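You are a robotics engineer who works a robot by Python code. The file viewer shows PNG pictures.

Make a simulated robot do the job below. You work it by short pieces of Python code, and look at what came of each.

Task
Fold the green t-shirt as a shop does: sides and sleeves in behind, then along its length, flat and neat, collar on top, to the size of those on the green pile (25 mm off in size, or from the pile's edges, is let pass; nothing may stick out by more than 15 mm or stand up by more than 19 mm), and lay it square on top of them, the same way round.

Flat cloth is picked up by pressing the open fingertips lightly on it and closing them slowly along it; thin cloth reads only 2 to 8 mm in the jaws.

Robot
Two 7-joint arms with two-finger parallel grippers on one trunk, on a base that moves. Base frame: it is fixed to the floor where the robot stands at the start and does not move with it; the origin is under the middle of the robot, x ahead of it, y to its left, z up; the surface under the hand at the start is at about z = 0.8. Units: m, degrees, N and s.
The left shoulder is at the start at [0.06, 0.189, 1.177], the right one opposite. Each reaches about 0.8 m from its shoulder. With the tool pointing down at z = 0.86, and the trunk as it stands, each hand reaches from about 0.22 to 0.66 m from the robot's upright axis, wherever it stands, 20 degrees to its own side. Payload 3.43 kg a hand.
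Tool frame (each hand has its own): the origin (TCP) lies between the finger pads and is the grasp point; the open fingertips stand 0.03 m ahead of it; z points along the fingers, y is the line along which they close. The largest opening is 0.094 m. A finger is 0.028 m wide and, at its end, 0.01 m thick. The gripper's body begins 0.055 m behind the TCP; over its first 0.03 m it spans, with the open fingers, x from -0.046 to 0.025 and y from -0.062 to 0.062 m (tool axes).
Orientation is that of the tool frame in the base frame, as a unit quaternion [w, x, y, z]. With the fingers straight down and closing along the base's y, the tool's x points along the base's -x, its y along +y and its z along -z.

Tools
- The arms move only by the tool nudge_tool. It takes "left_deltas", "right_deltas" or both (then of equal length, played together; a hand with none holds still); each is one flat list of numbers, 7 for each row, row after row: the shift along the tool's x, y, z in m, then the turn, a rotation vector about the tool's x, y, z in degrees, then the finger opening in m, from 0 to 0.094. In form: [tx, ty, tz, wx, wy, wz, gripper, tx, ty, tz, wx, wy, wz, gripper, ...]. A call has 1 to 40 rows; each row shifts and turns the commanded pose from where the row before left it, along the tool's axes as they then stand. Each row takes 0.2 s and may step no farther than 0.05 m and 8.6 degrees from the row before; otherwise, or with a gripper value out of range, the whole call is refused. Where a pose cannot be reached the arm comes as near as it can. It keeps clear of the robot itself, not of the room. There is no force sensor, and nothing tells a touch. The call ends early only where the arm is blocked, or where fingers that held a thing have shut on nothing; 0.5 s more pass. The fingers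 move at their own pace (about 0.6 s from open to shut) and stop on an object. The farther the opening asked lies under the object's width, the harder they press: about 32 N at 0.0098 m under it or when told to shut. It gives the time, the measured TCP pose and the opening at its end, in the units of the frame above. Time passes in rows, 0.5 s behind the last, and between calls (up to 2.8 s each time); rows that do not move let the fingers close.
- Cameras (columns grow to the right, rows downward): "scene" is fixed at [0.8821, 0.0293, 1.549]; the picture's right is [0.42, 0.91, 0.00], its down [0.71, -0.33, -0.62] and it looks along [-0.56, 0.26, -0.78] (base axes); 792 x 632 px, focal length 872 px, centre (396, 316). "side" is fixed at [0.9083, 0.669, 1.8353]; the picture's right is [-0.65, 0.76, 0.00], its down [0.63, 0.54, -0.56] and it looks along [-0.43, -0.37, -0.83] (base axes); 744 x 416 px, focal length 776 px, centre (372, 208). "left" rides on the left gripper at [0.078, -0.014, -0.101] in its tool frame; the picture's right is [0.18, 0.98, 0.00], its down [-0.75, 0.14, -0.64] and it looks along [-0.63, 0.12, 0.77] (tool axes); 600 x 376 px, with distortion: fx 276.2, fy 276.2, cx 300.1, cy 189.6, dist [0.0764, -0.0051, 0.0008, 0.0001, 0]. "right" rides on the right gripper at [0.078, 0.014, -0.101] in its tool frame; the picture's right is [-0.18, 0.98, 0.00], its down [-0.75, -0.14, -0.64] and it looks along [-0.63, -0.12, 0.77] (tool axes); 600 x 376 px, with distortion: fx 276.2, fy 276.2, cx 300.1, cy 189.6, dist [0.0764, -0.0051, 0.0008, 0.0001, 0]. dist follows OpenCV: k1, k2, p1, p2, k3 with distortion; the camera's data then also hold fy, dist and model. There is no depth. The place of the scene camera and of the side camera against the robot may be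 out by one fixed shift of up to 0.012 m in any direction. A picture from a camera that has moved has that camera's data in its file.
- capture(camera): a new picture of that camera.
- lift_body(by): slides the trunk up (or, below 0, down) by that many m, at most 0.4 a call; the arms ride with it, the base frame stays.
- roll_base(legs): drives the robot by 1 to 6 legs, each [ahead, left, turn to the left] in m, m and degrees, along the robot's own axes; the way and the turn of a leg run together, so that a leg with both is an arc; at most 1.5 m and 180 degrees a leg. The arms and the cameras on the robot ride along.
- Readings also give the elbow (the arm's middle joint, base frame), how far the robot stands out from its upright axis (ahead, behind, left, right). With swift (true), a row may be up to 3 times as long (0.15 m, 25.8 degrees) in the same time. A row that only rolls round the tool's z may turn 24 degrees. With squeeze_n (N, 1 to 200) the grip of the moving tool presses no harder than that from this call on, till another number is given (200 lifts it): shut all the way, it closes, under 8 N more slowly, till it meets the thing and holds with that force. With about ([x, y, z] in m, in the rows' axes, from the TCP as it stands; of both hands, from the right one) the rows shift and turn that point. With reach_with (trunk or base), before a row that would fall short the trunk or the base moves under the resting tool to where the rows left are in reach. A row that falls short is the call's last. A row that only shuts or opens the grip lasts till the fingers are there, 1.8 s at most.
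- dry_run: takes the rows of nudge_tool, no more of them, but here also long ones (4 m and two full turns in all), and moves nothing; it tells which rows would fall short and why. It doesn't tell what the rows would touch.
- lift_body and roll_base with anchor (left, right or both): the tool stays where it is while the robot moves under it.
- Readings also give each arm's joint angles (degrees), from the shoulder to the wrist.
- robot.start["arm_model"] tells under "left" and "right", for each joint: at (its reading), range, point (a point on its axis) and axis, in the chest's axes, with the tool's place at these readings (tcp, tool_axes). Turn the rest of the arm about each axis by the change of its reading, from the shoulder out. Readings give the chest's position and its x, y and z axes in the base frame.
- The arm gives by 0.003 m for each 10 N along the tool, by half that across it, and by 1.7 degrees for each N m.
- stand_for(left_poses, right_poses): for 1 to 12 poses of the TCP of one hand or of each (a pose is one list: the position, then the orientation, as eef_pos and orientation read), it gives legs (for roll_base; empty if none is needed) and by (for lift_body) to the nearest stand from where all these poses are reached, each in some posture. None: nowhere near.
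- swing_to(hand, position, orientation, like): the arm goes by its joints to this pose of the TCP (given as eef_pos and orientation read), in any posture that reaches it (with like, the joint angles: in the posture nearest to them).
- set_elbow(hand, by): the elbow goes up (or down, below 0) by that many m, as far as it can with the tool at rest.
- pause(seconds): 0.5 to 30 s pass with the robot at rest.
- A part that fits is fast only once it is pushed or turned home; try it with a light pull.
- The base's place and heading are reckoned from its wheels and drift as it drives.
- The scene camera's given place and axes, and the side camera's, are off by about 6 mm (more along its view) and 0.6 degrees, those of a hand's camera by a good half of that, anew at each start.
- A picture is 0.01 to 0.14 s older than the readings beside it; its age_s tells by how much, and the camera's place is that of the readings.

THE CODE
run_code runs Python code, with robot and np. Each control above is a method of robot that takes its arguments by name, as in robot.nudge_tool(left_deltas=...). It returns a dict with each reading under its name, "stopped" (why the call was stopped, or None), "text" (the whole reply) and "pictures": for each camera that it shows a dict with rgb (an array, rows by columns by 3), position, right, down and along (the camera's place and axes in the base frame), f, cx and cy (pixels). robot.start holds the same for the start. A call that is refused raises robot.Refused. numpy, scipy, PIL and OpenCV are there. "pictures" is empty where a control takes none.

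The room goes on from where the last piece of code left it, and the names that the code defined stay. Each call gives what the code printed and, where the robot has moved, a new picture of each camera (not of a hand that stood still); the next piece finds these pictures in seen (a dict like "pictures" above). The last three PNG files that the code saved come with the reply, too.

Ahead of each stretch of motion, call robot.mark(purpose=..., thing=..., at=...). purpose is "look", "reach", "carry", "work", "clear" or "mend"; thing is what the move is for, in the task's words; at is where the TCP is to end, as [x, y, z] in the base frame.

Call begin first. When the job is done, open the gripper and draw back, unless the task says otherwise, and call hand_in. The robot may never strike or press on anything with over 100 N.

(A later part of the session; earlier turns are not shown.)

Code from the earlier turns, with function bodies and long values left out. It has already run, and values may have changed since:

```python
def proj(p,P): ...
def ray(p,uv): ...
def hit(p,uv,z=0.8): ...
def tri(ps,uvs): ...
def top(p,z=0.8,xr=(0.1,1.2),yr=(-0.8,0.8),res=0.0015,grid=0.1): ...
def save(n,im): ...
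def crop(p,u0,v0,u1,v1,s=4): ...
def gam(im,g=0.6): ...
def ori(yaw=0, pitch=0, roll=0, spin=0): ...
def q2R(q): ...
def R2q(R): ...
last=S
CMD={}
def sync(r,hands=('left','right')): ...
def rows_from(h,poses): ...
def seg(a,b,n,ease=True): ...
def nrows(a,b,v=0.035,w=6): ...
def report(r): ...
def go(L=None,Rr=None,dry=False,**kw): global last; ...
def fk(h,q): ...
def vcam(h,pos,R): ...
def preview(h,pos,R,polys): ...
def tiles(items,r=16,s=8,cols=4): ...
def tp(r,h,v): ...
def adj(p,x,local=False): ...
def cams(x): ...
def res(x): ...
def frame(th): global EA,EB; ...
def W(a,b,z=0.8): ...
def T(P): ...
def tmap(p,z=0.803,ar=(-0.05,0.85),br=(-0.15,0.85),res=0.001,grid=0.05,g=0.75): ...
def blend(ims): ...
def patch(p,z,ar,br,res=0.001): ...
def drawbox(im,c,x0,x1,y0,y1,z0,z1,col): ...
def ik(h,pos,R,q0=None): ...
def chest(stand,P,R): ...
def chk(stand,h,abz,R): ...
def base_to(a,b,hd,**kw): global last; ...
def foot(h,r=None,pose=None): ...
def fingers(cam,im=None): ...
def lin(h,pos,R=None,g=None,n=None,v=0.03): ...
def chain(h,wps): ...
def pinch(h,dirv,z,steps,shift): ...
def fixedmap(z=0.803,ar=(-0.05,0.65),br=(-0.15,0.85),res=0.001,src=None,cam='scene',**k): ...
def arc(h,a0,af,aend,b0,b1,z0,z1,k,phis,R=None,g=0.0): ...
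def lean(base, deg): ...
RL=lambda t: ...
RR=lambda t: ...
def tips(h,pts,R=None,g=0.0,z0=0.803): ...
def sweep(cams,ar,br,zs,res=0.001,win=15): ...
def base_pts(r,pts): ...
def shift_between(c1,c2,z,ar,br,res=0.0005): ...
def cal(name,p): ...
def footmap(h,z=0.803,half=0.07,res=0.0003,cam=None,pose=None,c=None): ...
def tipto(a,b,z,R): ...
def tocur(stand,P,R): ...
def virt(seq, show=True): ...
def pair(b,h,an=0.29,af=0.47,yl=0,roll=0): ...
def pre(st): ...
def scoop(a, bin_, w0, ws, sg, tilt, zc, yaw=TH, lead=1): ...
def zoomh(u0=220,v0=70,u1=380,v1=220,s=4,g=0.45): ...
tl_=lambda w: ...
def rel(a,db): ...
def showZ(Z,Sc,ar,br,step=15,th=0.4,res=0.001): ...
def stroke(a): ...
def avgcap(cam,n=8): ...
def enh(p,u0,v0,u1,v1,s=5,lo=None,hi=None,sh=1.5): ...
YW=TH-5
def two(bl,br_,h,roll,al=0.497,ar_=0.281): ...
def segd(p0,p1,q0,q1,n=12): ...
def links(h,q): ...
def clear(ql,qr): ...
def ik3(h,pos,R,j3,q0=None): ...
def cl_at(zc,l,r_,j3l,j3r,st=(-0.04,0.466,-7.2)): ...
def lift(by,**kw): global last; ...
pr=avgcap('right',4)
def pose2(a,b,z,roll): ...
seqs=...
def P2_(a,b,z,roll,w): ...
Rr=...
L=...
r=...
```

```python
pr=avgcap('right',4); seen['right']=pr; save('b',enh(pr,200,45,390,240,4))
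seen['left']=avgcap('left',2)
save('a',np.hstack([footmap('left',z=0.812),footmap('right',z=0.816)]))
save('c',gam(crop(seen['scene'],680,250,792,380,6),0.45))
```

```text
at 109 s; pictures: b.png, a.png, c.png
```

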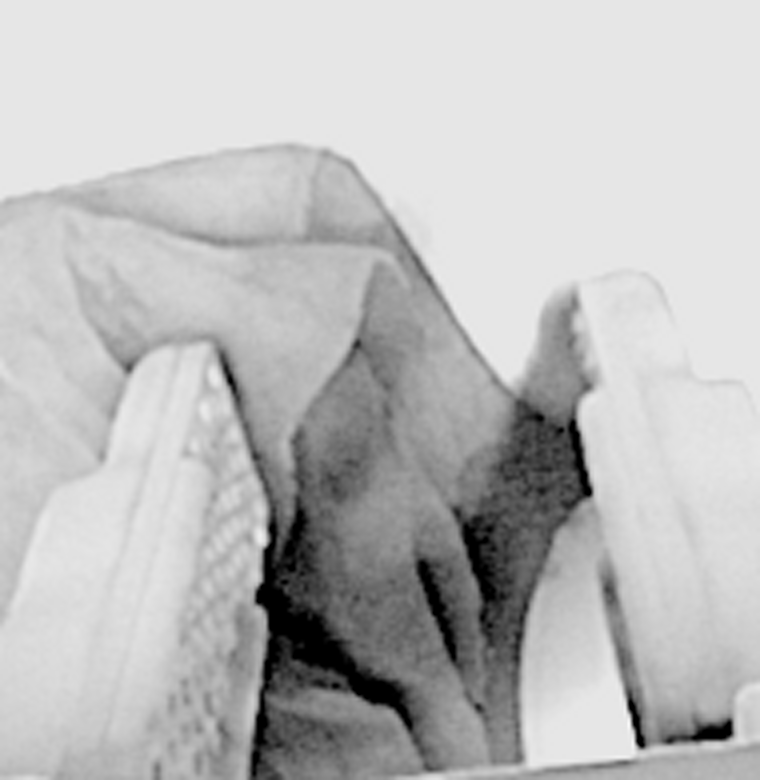

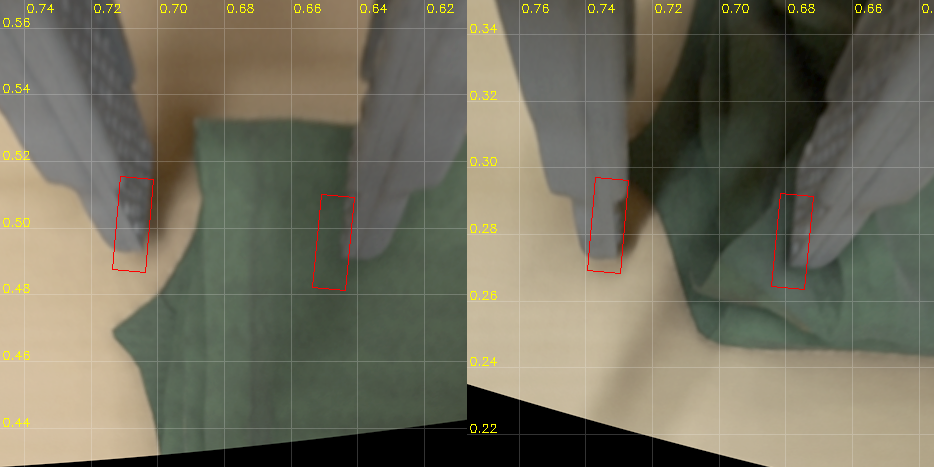

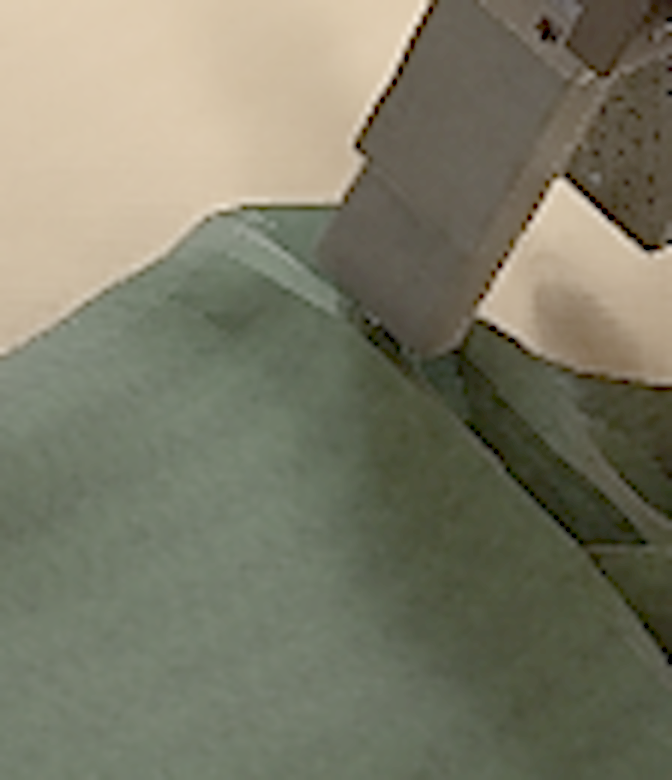

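```python
Rr=[P2_(0.280,0.700,0.824,-7.5,0.046),P2_(0.280,0.696,0.820,-9,0.046),P2_(0.280,0.696,0.813,-10,0.046),P2_(0.280,0.696,0.807,-10,0.046),P2_(0.280,0.696,0.803,-10,0.046)]
L=[P2_(0.498,0.678,0.821,-8.5,0.051),P2_(0.498,0.678,0.817,-9,0.051),P2_(0.498,0.678,0.812,-9,0.051),P2_(0.498,0.678,0.807,-9,0.051),P2_(0.498,0.678,0.803,-9,0.051)]
r=go(L,Rr,dry=True)
if 'every row' in r['text']:
    r=go(L,Rr); print('clear',clear(r['left_joint angles'],r['right_joint angles']))
    if r['stopped']: sync(r)
for h in('left','right'): print(h,[np.round(T(f)[:,2],4) for f in foot(h)],[np.round(T(f)[:2,1].mean(),4) for f in foot(h)])
```

```text
right hand would fall short: row 5 (row 5: joint 6 at its end (1 is at the shoulder); short by 0.005 m and 0.0 degrees; the last pose is in reach with the trunk moved by -0.05 m; with reach_with the robot looks for a place from which the rows are in reach)
left [array([0.8294, 0.8293, 0.8307, 0.8308]), array([0.8225, 0.8224, 0.821 , 0.8211])] [np.float64(0.6521), np.float64(0.7024)]
right [array([0.8277, 0.8277, 0.8287, 0.8287]), array([0.8231, 0.823 , 0.822 , 0.822 ])] [np.float64(0.6828), np.float64(0.7282)]
at 109 s; pictures: scene, side
```

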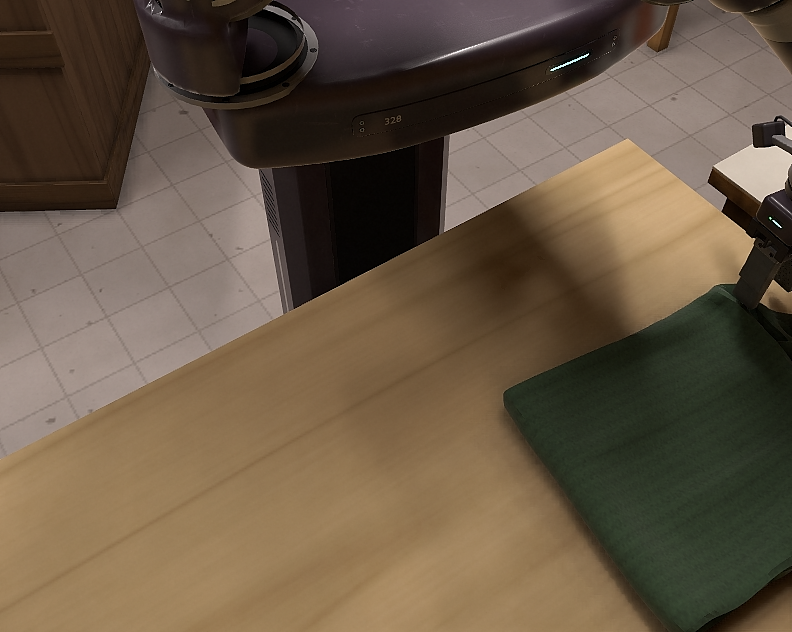

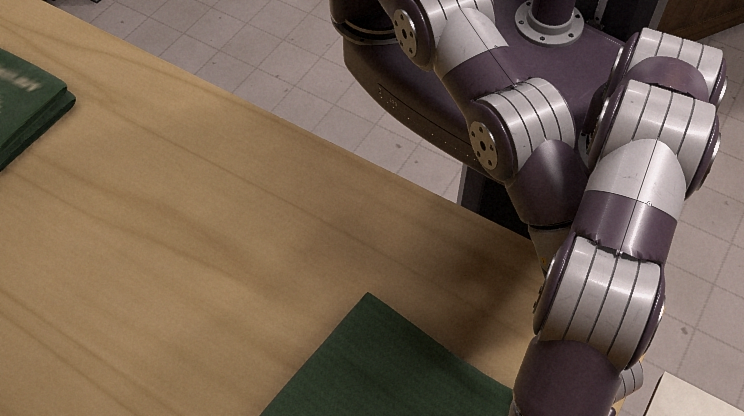

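```python
Rr=[P2_(0.280,0.700,0.824,-7,0.046),P2_(0.280,0.696,0.820,-8,0.046),P2_(0.280,0.696,0.813,-8.5,0.046),P2_(0.280,0.696,0.807,-8.5,0.046),P2_(0.280,0.696,0.8025,-8.5,0.046)]
r=go(L,Rr,dry=True)
if 'every row' in r['text']:
    r=go(L,Rr); print('clear',clear(r['left_joint angles'],r['right_joint angles']))
    if r['stopped']: sync(r)
for h in('left','right'): print(h,[np.round(T(f)[:,2],4) for f in foot(h)],[np.round(T(f)[:2,1].mean(),4) for f in foot(h)])
```

```text
every row is in reach
t 110.6 stopped None base [0.2376, 0.3468, 1.8] chest [0.2387, 0.3543, 1.2387]
  left [0.7357 0.6443 0.8345] err mm [ 0.3 -0.8  1.9] ang 0.3 w 0.051 j [14.7, 68.7, 20.4, 64.3, 17.7, 29.5, -28.4]
  right [0.517  0.6287 0.8343] err mm [-0.3  0.2  2.1] ang 0.2 w 0.0458 j [-65.1, 92.2, -4.5, 47.2, -5.1, 52.7, 66.3]
clear [(19, 'u1', 'u2'), (28, 'u1', 'fore'), (36, 'base', 'u2')]
left [array([0.8088, 0.8087, 0.8103, 0.8104]), array([0.801 , 0.8009, 0.7994, 0.7994])] [np.float64(0.6521), np.float64(0.7023)]
right [array([0.8081, 0.808 , 0.8095, 0.8096]), array([0.8012, 0.8012, 0.7997, 0.7998])] [np.float64(0.6736), np.float64(0.7187)]
at 111 s; pictures: scene, right, left, side
```

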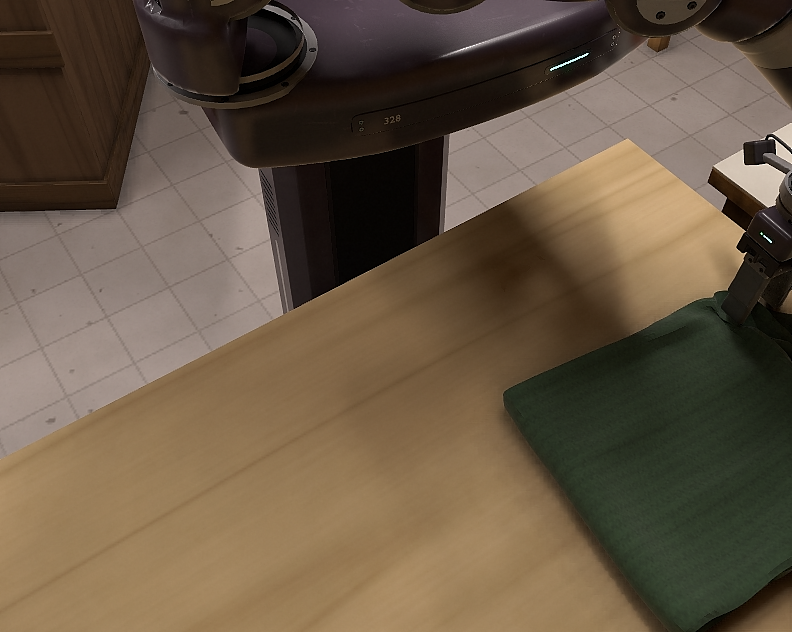

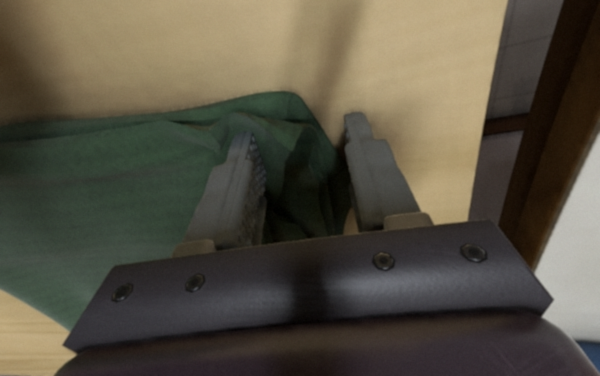

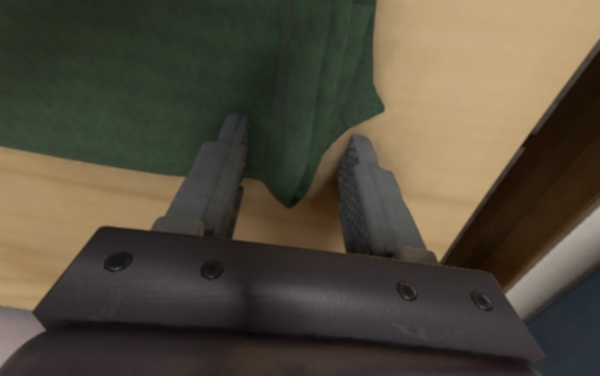

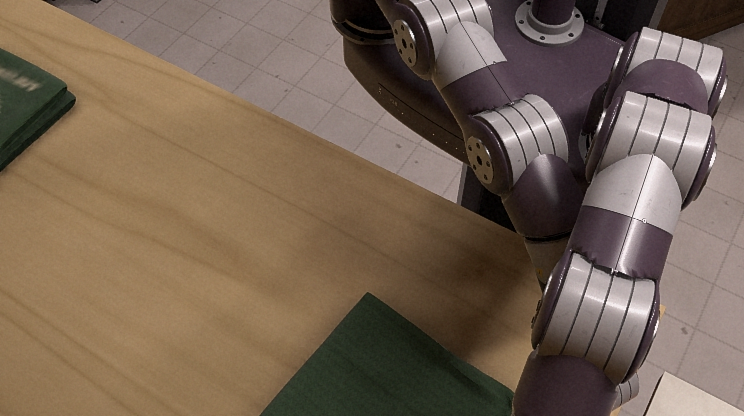

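```python
tlL=lambda w:np.interp(w,[0.025,0.051],[12,9]); tlR=lambda w:np.interp(w,[0.025,0.046],[10.5,8.5])
L=scoop(0.497,0.6525,0.051,[0.051,0.047,0.043,0.039,0.035,0.031,0.027],-1,tlL,lambda w:0.8025,yaw=YW)
Rr=scoop(0.279,0.6735,0.046,[0.046,0.046,0.042,0.038,0.034,0.030,0.026],-1,tlR,lambda w:0.802,yaw=YW)
r=go(L,Rr,dry=True)
if 'every row' in r['text']:
    r=go(L,Rr); print('clear',clear(r['left_joint angles'],r['right_joint angles']))
    if r['stopped']: sync(r)
for h in('left','right'): print(h,[np.round(T(f)[:,2],4) for f in foot(h)],[np.round(T(f)[:2,1].mean(),4) for f in foot(h)])
```

```text
every row is in reach
t 112.7 stopped None base [0.2376, 0.3467, 1.8] chest [0.2384, 0.354, 1.2385]
  left [0.737  0.6331 0.8341] err mm [ 0.7 -0.4  2.2] ang 0.2 w 0.0267 j [14.6, 69.2, 20.5, 63.3, 22.4, 31.5, -32.0]
  right [0.5177 0.6196 0.8345] err mm [-0.1  0.6  3. ] ang 0.3 w 0.0264 j [-64.9, 92.1, -4.3, 47.5, -6.1, 54.3, 66.6]
clear [(19, 'u1', 'u2'), (28, 'u1', 'fore'), (36, 'u2', 'u2')]
left [array([0.8075, 0.8075, 0.8095, 0.8095]), array([0.802 , 0.802 , 0.8   , 0.7999])] [np.float64(0.6514), np.float64(0.6774)]
right [array([0.8075, 0.8074, 0.8093, 0.8093]), array([0.8026, 0.8026, 0.8007, 0.8007])] [np.float64(0.6731), np.float64(0.6989)]
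at 113 s; pictures: scene, right, left, side
```

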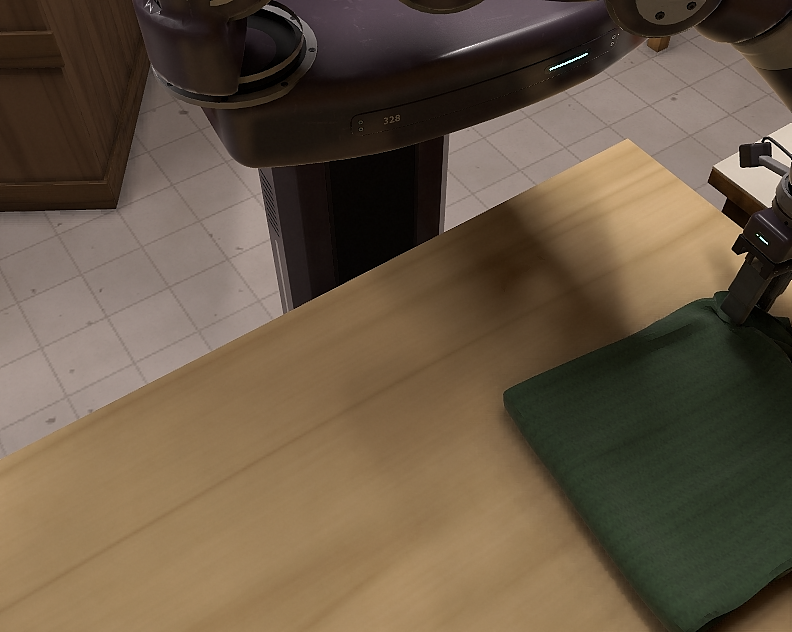

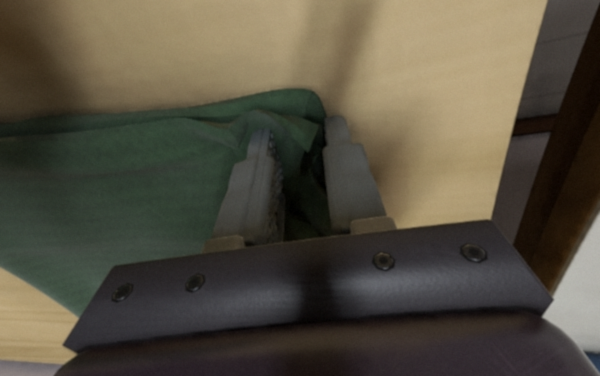

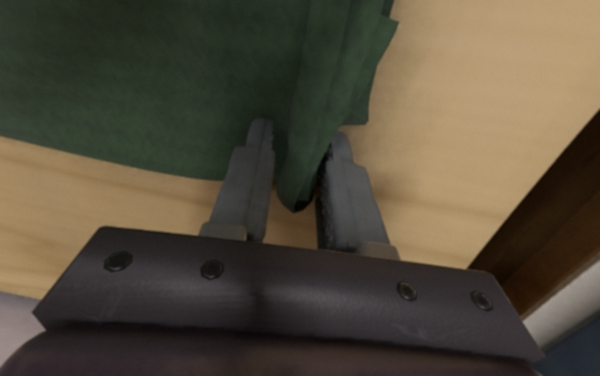

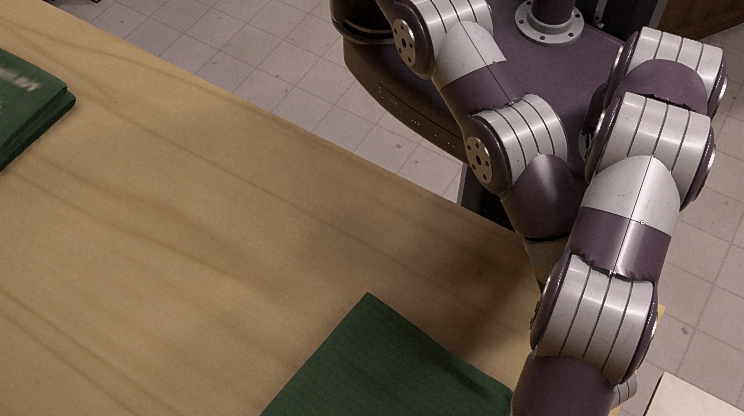

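```python
save('a',zoomh(200,50,400,250,3))
```

```text
at 113 s; pictures: a.png
```

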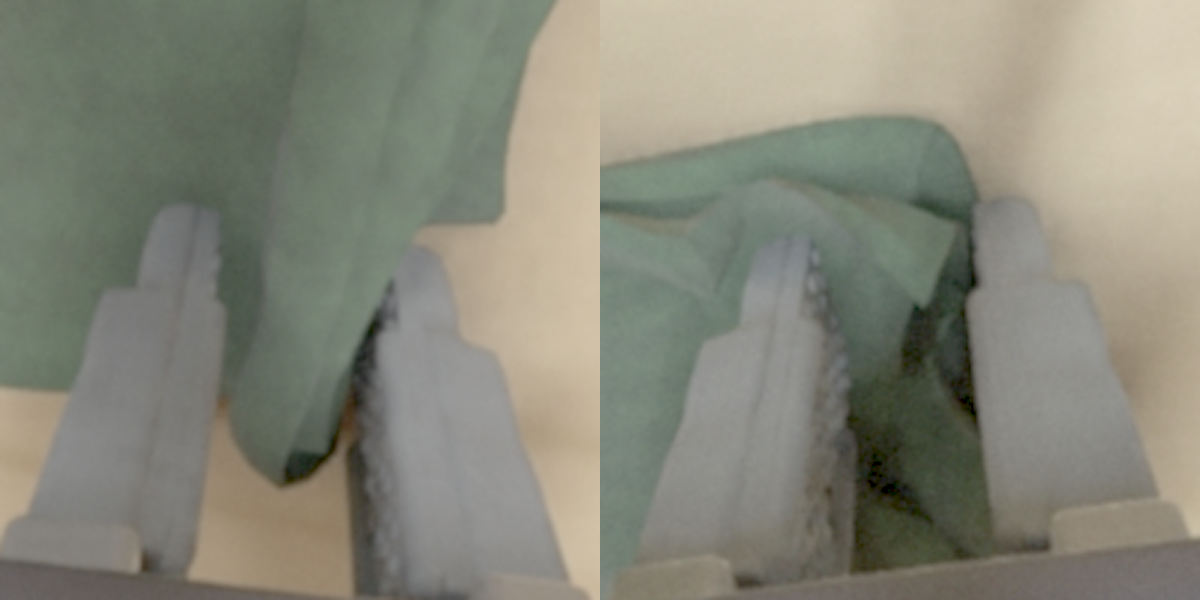

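```python
tlL=lambda w:np.interp(w,[0.015,0.025],[15,12]); tlR=lambda w:np.interp(w,[0.012,0.025],[11,10.5])
L=scoop(0.496,0.6525,0.051,[0.023,0.019,0.015,0,0,0],-1,tlL,lambda w:0.8028,yaw=YW)
Rr=scoop(0.279,0.6725,0.046,[0.022,0.018,0.014,0,0,0],-1,tlR,lambda w:0.8025,yaw=YW)
r=go(L,Rr,dry=True)
if 'every row' in r['text']:
    r=go(L,Rr); print('clear',clear(r['left_joint angles'],r['right_joint angles']))
    if r['stopped']: sync(r)
for h in('left','right'): print(h,T(tp(last,h,[0,0,0.03])))
```

```text
every row is in reach
t 119.2 stopped None base [0.2376, 0.3468, 1.8] chest [0.2379, 0.3536, 1.2385]
  left [0.7372 0.6253 0.8361] err mm [ 0.5 -0.3  4.3] ang 0.5 w 0.0084 j [15.1, 69.0, 21.3, 62.7, 27.6, 33.3, -37.3]
  right [0.5196 0.61   0.836 ] err mm [0.2 0.6 4.1] ang 0.5 w 0.0055 j [-64.4, 89.2, -2.7, 51.5, -6.8, 51.5, 67.0]
clear [(17, 'u1', 'u2'), (25, 'u1', 'fore'), (31, 'u2', 'u2')]
left [0.49661293 0.65502297 0.80713316]
right [0.27952837 0.67611717 0.80653303]
at 119 s; pictures: scene, right, left, side
```

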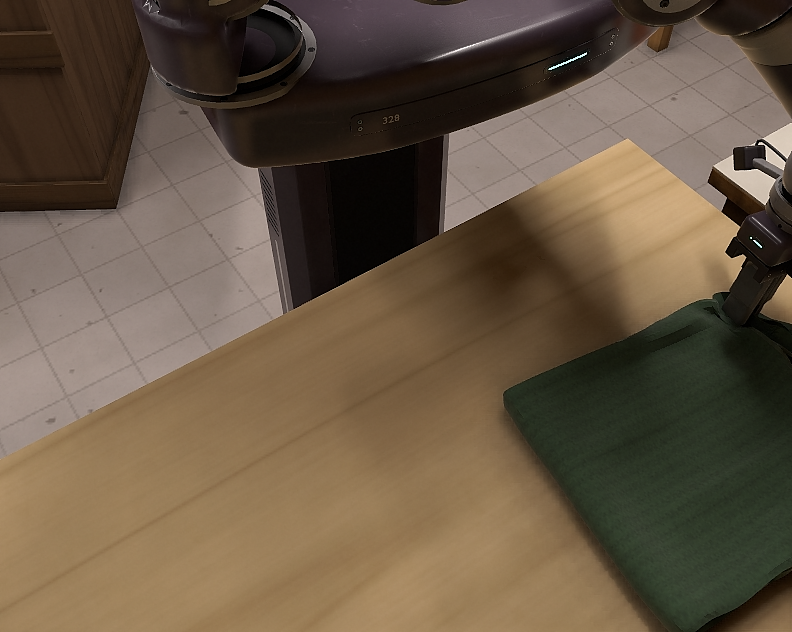

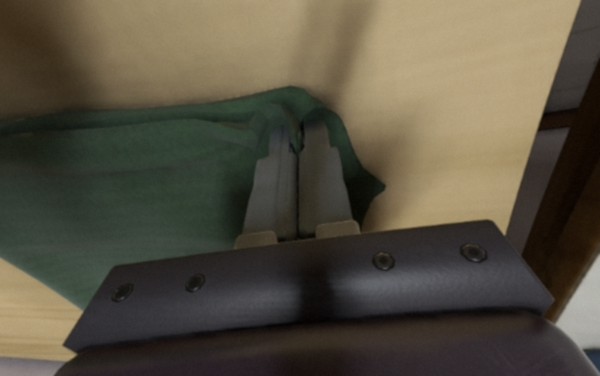

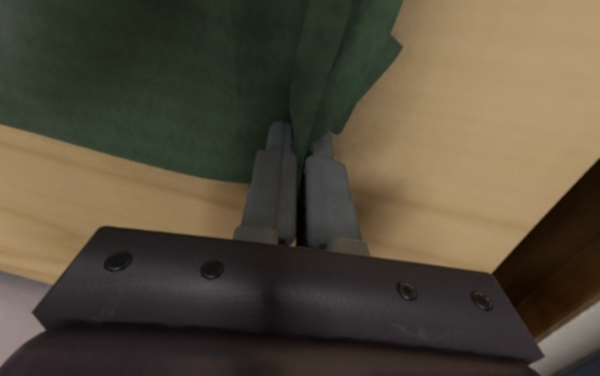

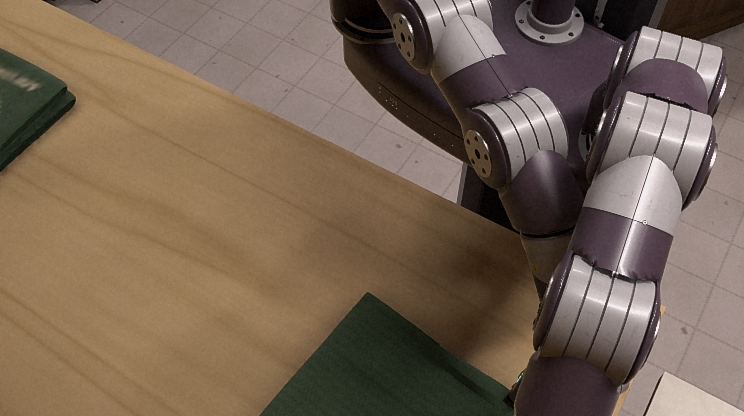

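```python
save('a',zoomh(200,50,400,250,3))
save('b',gam(crop(seen['scene'],680,250,792,380,6),0.45))
```

```text
at 119 s; pictures: a.png, b.png
```

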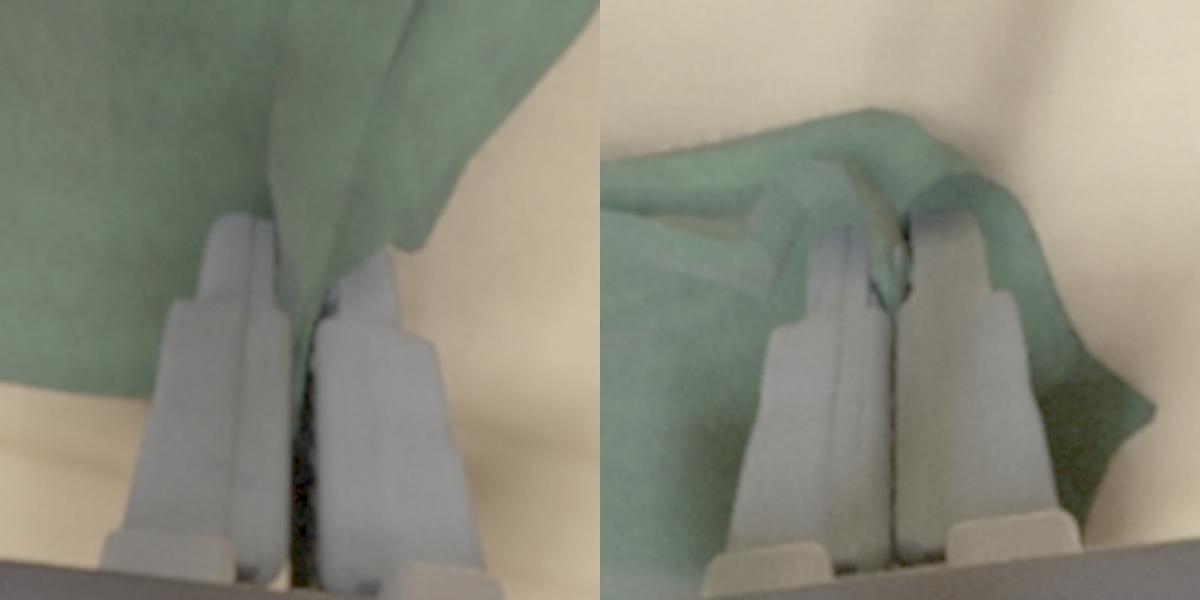

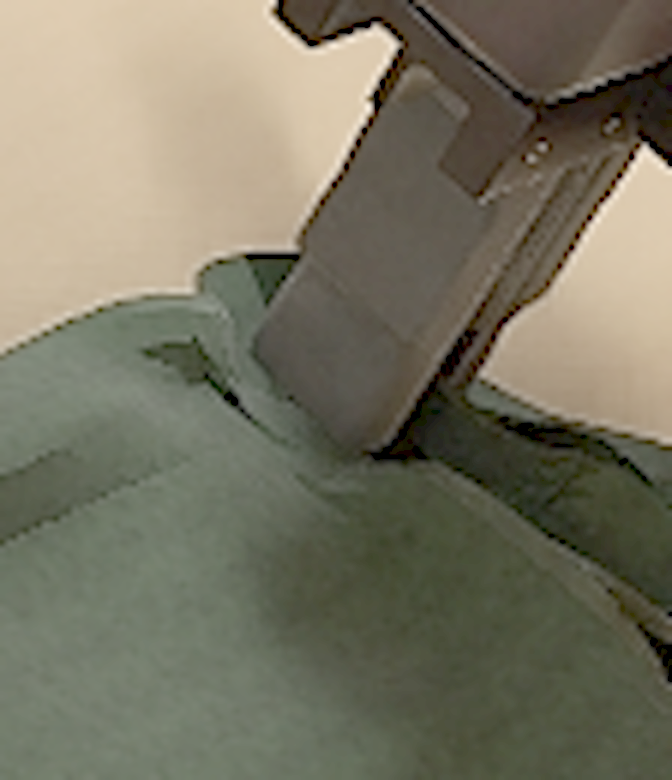

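```python
robot.mark(purpose='mend',thing='grip on the near shoulder of the green t-shirt',at=list(map(float,W(0.279,0.665,0.836))))
def opn(w,roll,zin,bin_=0.659,a=0.279):
    # zin: height of the inner pad's edge
    return P2_(a,bin_+max(w,0.006)/2,zin-max(w,0.006)/2*np.sin(np.radians(-roll)),roll,w)
Rr=[P2_(0.279,0.674,0.811,-9,0),P2_(0.279,0.664,0.812,-6,0),opn(0,-3,0.8075),opn(0.02,-2,0.807),opn(0.036,-1.5,0.807),opn(0.052,-1.5,0.807),opn(0.062,-3,0.807),opn(0.062,-7,0.8065),opn(0.062,-7.2,0.806)]
pL=CMD['left']; L=[(pL[0]+np.array([0,0,0.002]),pL[1],0.0)]*len(Rr)
r=go(L,Rr,dry=True)
if 'every row' in r['text']:
    r=go(L,Rr); print('clear',clear(r['left_joint angles'],r['right_joint angles']))
    if r['stopped']: sync(r,('right',))
for h in('left','right'): print(h,[np.round(T(f)[:,2],4) for f in foot(h)],[np.round(T(f)[:2,1].mean(),4) for f in foot(h)])
```

```text
every row is in reach
t 121.4 stopped None base [0.2376, 0.3468, 1.8] chest [0.2383, 0.3537, 1.2386]
  left [0.737  0.6252 0.837 ] err mm [ 0.3 -0.4  3.2] ang 0.3 w 0.0078 j [15.1, 68.7, 21.4, 62.9, 27.6, 33.2, -37.2]
  right [0.5176 0.6212 0.8343] err mm [ 0.3 -0.6  2.4] ang 0.2 w 0.0618 j [-64.3, 88.4, -1.9, 52.0, -4.4, 47.9, 65.2]
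clear [(16, 'u1', 'u2'), (24, 'u1', 'fore'), (30, 'u2', 'u2')]
left [array([0.8091, 0.8089, 0.8115, 0.8117]), array([0.8071, 0.8069, 0.8044, 0.8045])] [np.float64(0.6513), np.float64(0.6588)]
right [array([0.8084, 0.8085, 0.8097, 0.8096]), array([0.8006, 0.8007, 0.7994, 0.7994])] [np.float64(0.6588), np.float64(0.7199)]
at 121 s; pictures: scene, right, side
```

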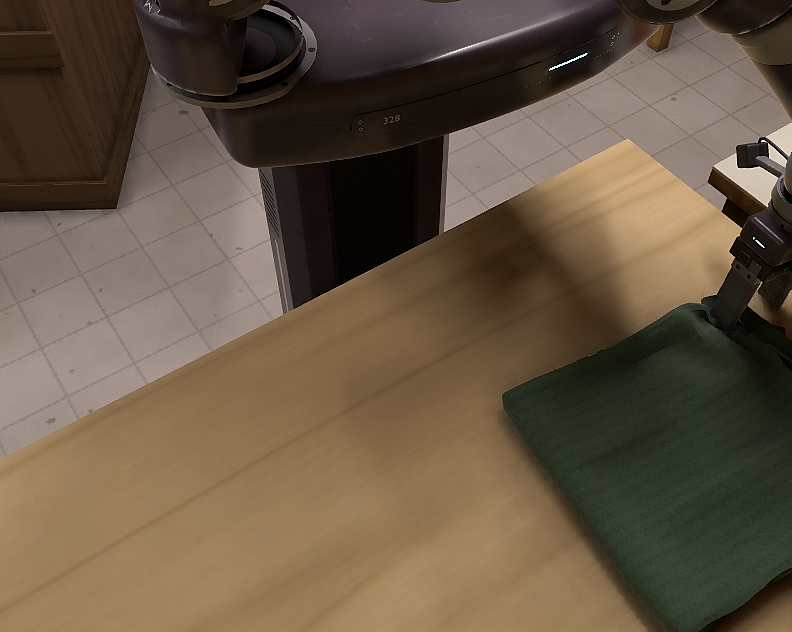

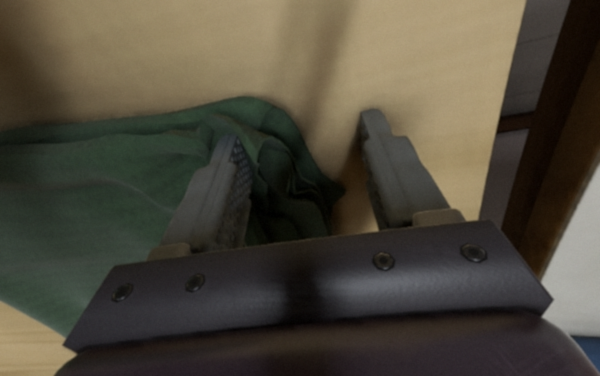

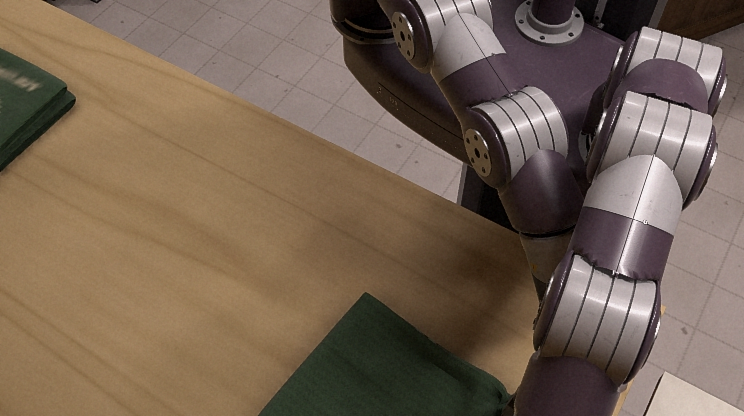

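```python
pr=avgcap('right',4); seen['right']=pr; save('b',np.hstack([np.stack([enh(pr,200,65,400,240,3)]*3,-1),gam(crop(pr,200,65,400,240,3),0.5)]))
save('a',footmap('right',z=0.803))
save('c',gam(crop(seen['scene'],660,250,792,380,6),0.45))
```

```text
at 121 s; pictures: b.png, a.png, c.png
```

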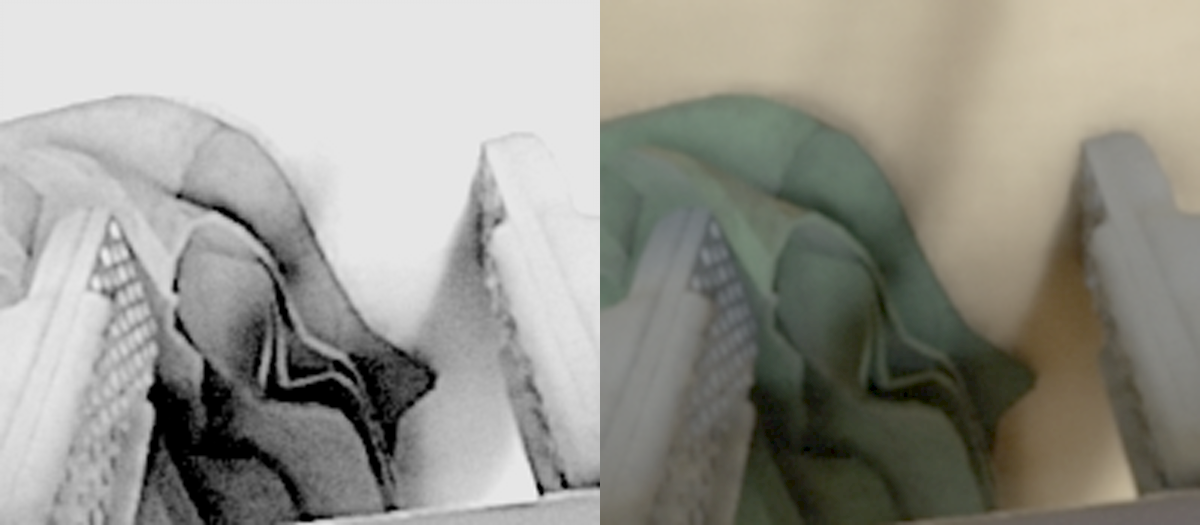

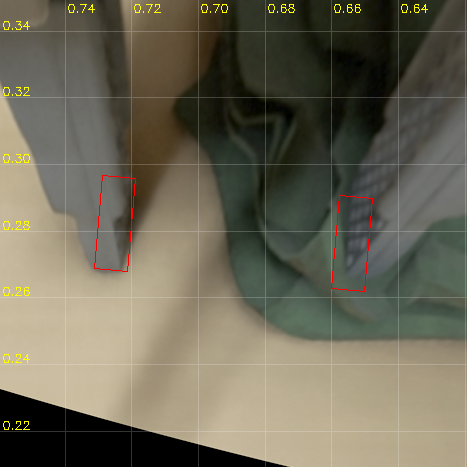

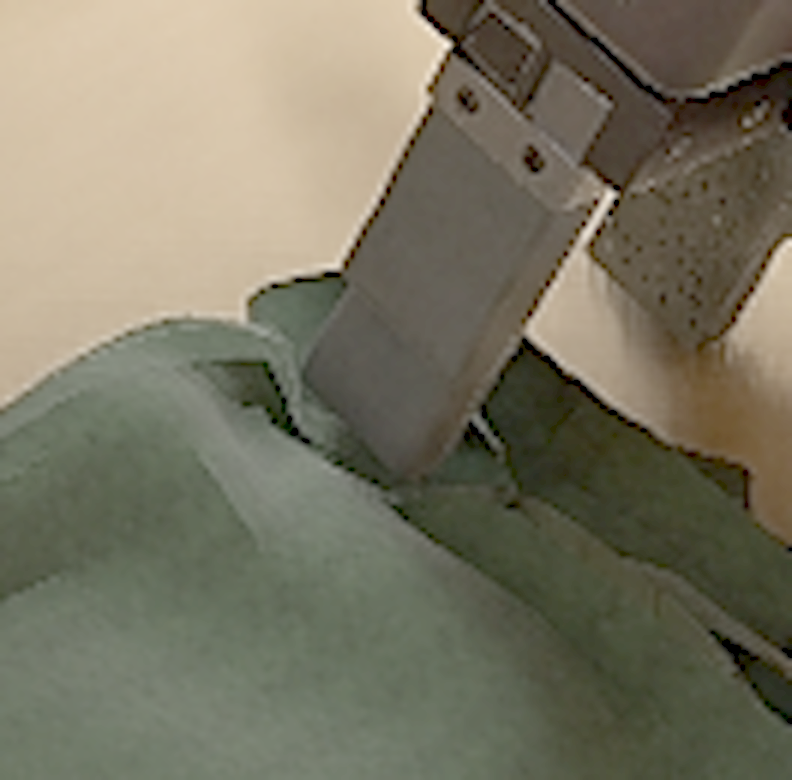

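```python
Rr=[opn(0.062,-7,0.817),opn(0.060,-7,0.819,0.652),opn(0.058,-7.5,0.817,0.644),opn(0.058,-7.5,0.811,0.644),opn(0.058,-7.7,0.8062,0.644)]
tlR=lambda w:np.interp(w,[0.02,0.03,0.045,0.058],[14,11.5,9,7.7])
Rr+=scoop(0.278,0.644,0.058,[0.058,0.054,0.05,0.046,0.042,0.038,0.034,0.030,0.026],-1,tlR,lambda w:0.802,yaw=YW)
r=go(None,Rr,dry=True)
if 'every row' in r['text']:
    r=go(None,Rr); print('clear',clear(r['left_joint angles'],r['right_joint angles']))
    if r['stopped']: sync(r,('right',))
for h in('left','right'): print(h,[np.round(T(f)[:,2],4) for f in foot(h)],[np.round(T(f)[:2,1].mean(),4) for f in foot(h)])
```

```text
every row is in reach
t 124.5 stopped None base [0.2376, 0.3468, 1.8] chest [0.238, 0.3537, 1.2385]
  left [0.7369 0.6252 0.837 ] err mm [ 0.2 -0.4  3.2] ang 0.3 w 0.0078 j [15.1, 68.8, 21.4, 62.9, 27.6, 33.2, -37.2]
  right [0.5218 0.591  0.8344] err mm [0.4 0.2 3.1] ang 0.3 w 0.0264 j [-63.5, 86.3, -0.2, 55.3, -7.9, 49.7, 67.3]
clear [(17, 'u1', 'u2'), (25, 'u1', 'fore'), (29, 'u2', 'u2')]
left [array([0.8091, 0.8089, 0.8115, 0.8117]), array([0.8071, 0.8069, 0.8044, 0.8045])] [np.float64(0.6513), np.float64(0.6588)]
right [array([0.808 , 0.8079, 0.81  , 0.8101]), array([0.8023, 0.8022, 0.8001, 0.8002])] [np.float64(0.6434), np.float64(0.669)]
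at 125 s; pictures: scene, right, side
```

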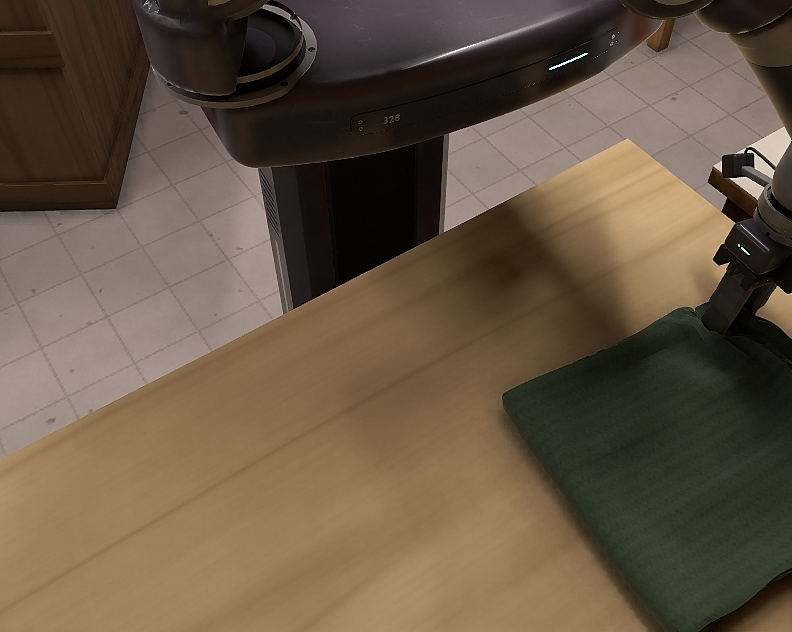

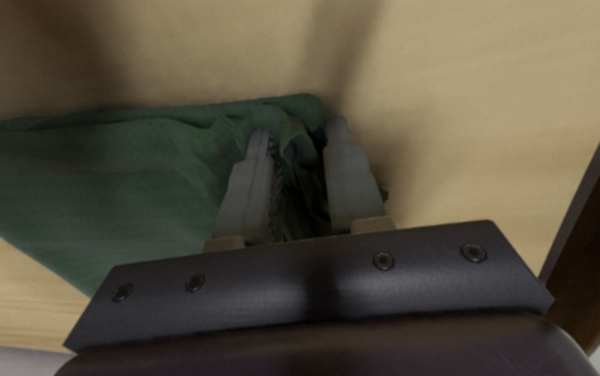

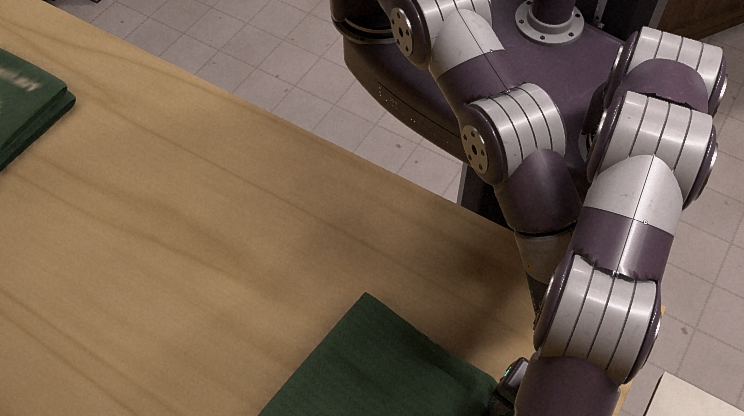

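```python
pr=avgcap('right',4); seen['right']=pr; save('b',np.hstack([np.stack([enh(pr,220,65,380,240,4)]*3,-1),gam(crop(pr,220,65,380,240,4),0.5)]))
save('c',gam(crop(seen['scene'],660,250,792,380,6),0.45))
```

```text
at 125 s; pictures: b.png, c.png
```

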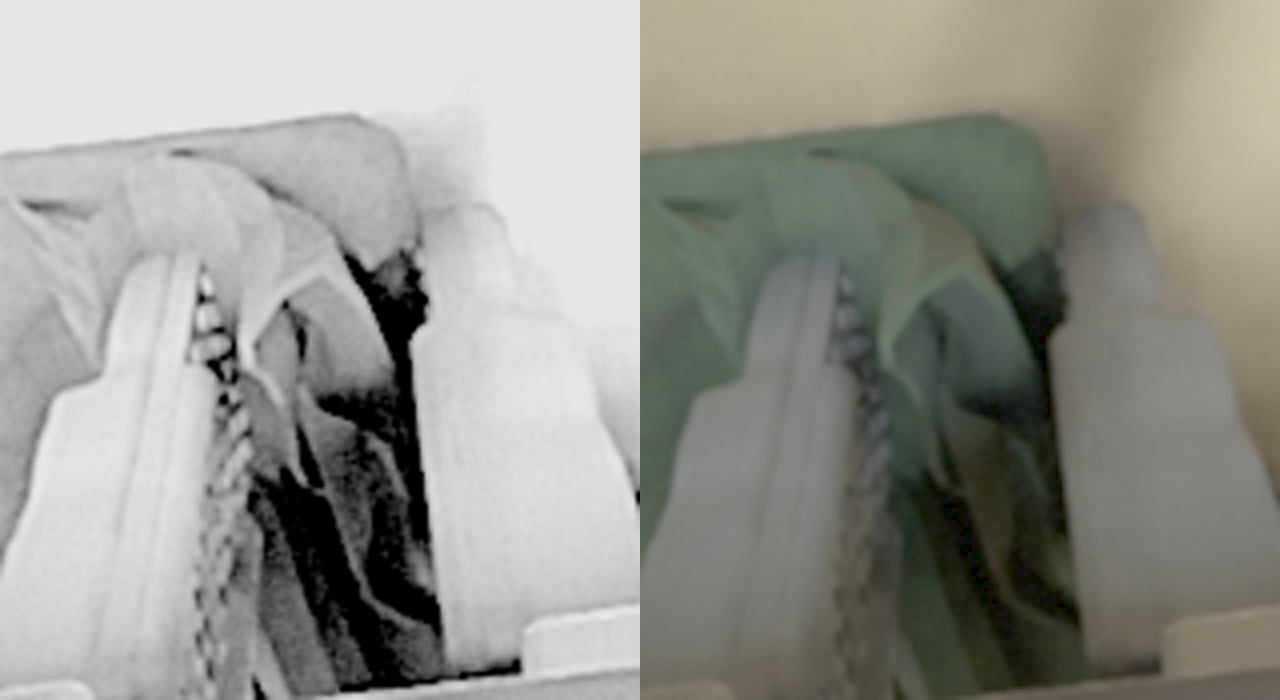

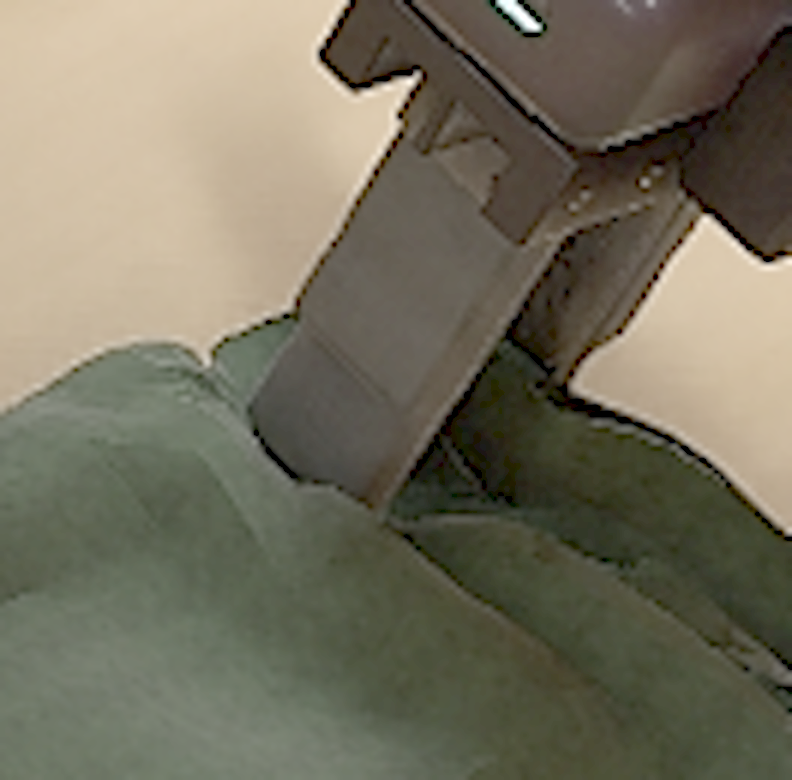

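```python
tlR=lambda w:np.interp(w,[0.012,0.018,0.026],[18,15.5,12.5])
Rr=scoop(0.277,0.644,0.058,[0.022,0.018,0.014,0,0,0],-1,tlR,lambda w:0.8028,yaw=YW)
r=go(None,Rr,dry=True)
if 'every row' in r['text']:
    r=go(None,Rr); print('clear',clear(r['left_joint angles'],r['right_joint angles']))
    if r['stopped']: sync(r,('right',))
for h in('left','right'): print(h,T(tp(last,h,[0,0,0.03])))
```

```text
every row is in reach
t 126.9 stopped None base [0.2376, 0.3467, 1.8] chest [0.2381, 0.3536, 1.2385]
  left [0.7369 0.6252 0.8369] err mm [ 0.2 -0.4  3.1] ang 0.3 w 0.0078 j [15.1, 68.8, 21.3, 62.9, 27.6, 33.2, -37.2]
  right [0.5212 0.5826 0.8363] err mm [-0.4 -1.9  5. ] ang 1.0 w 0.0072 j [-64.1, 88.5, -1.4, 52.5, -9.8, 55.7, 68.7]
clear [(18, 'u1', 'u2'), (27, 'u1', 'fore'), (32, 'u2', 'u2')]
left [0.49624982 0.65497811 0.80793221]
right [0.27641863 0.64565827 0.80761825]
at 127 s; pictures: scene, right, side
```

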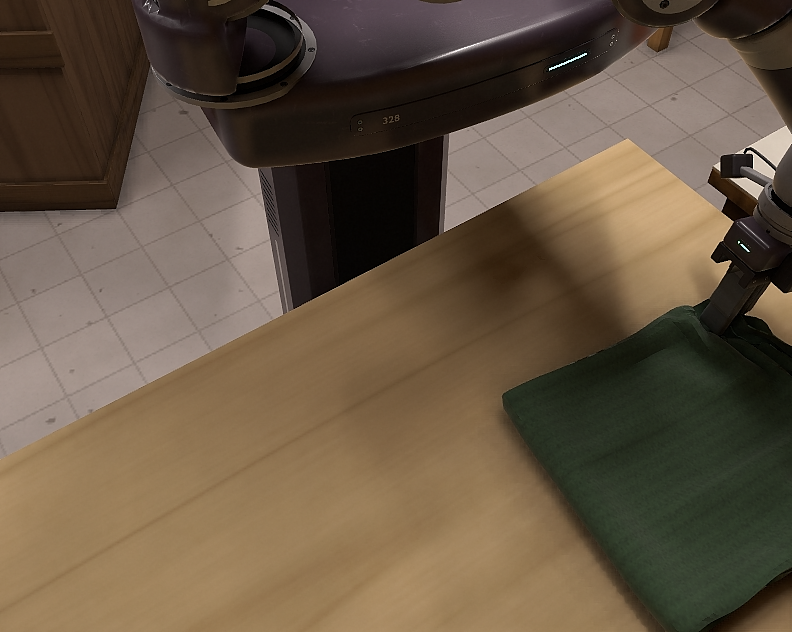

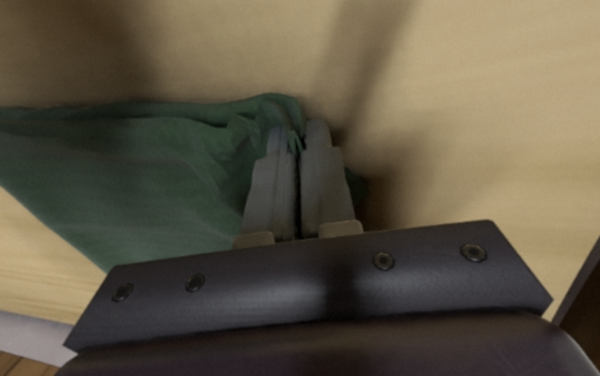

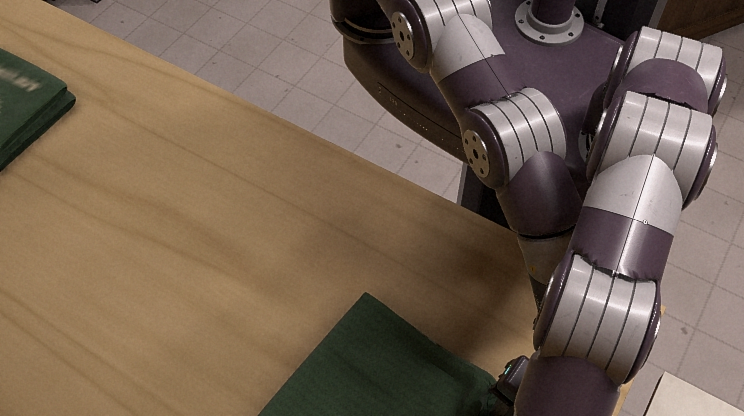

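```python
pr=avgcap('right',4); seen['right']=pr; save('b',np.hstack([np.stack([enh(pr,220,65,400,240,3.5)]*3,-1),gam(crop(pr,220,65,400,240,3.5),0.5)]))
save('c',gam(crop(seen['scene'],660,250,792,380,6),0.45))
```

```text
at 127 s; pictures: b.png, c.png
```

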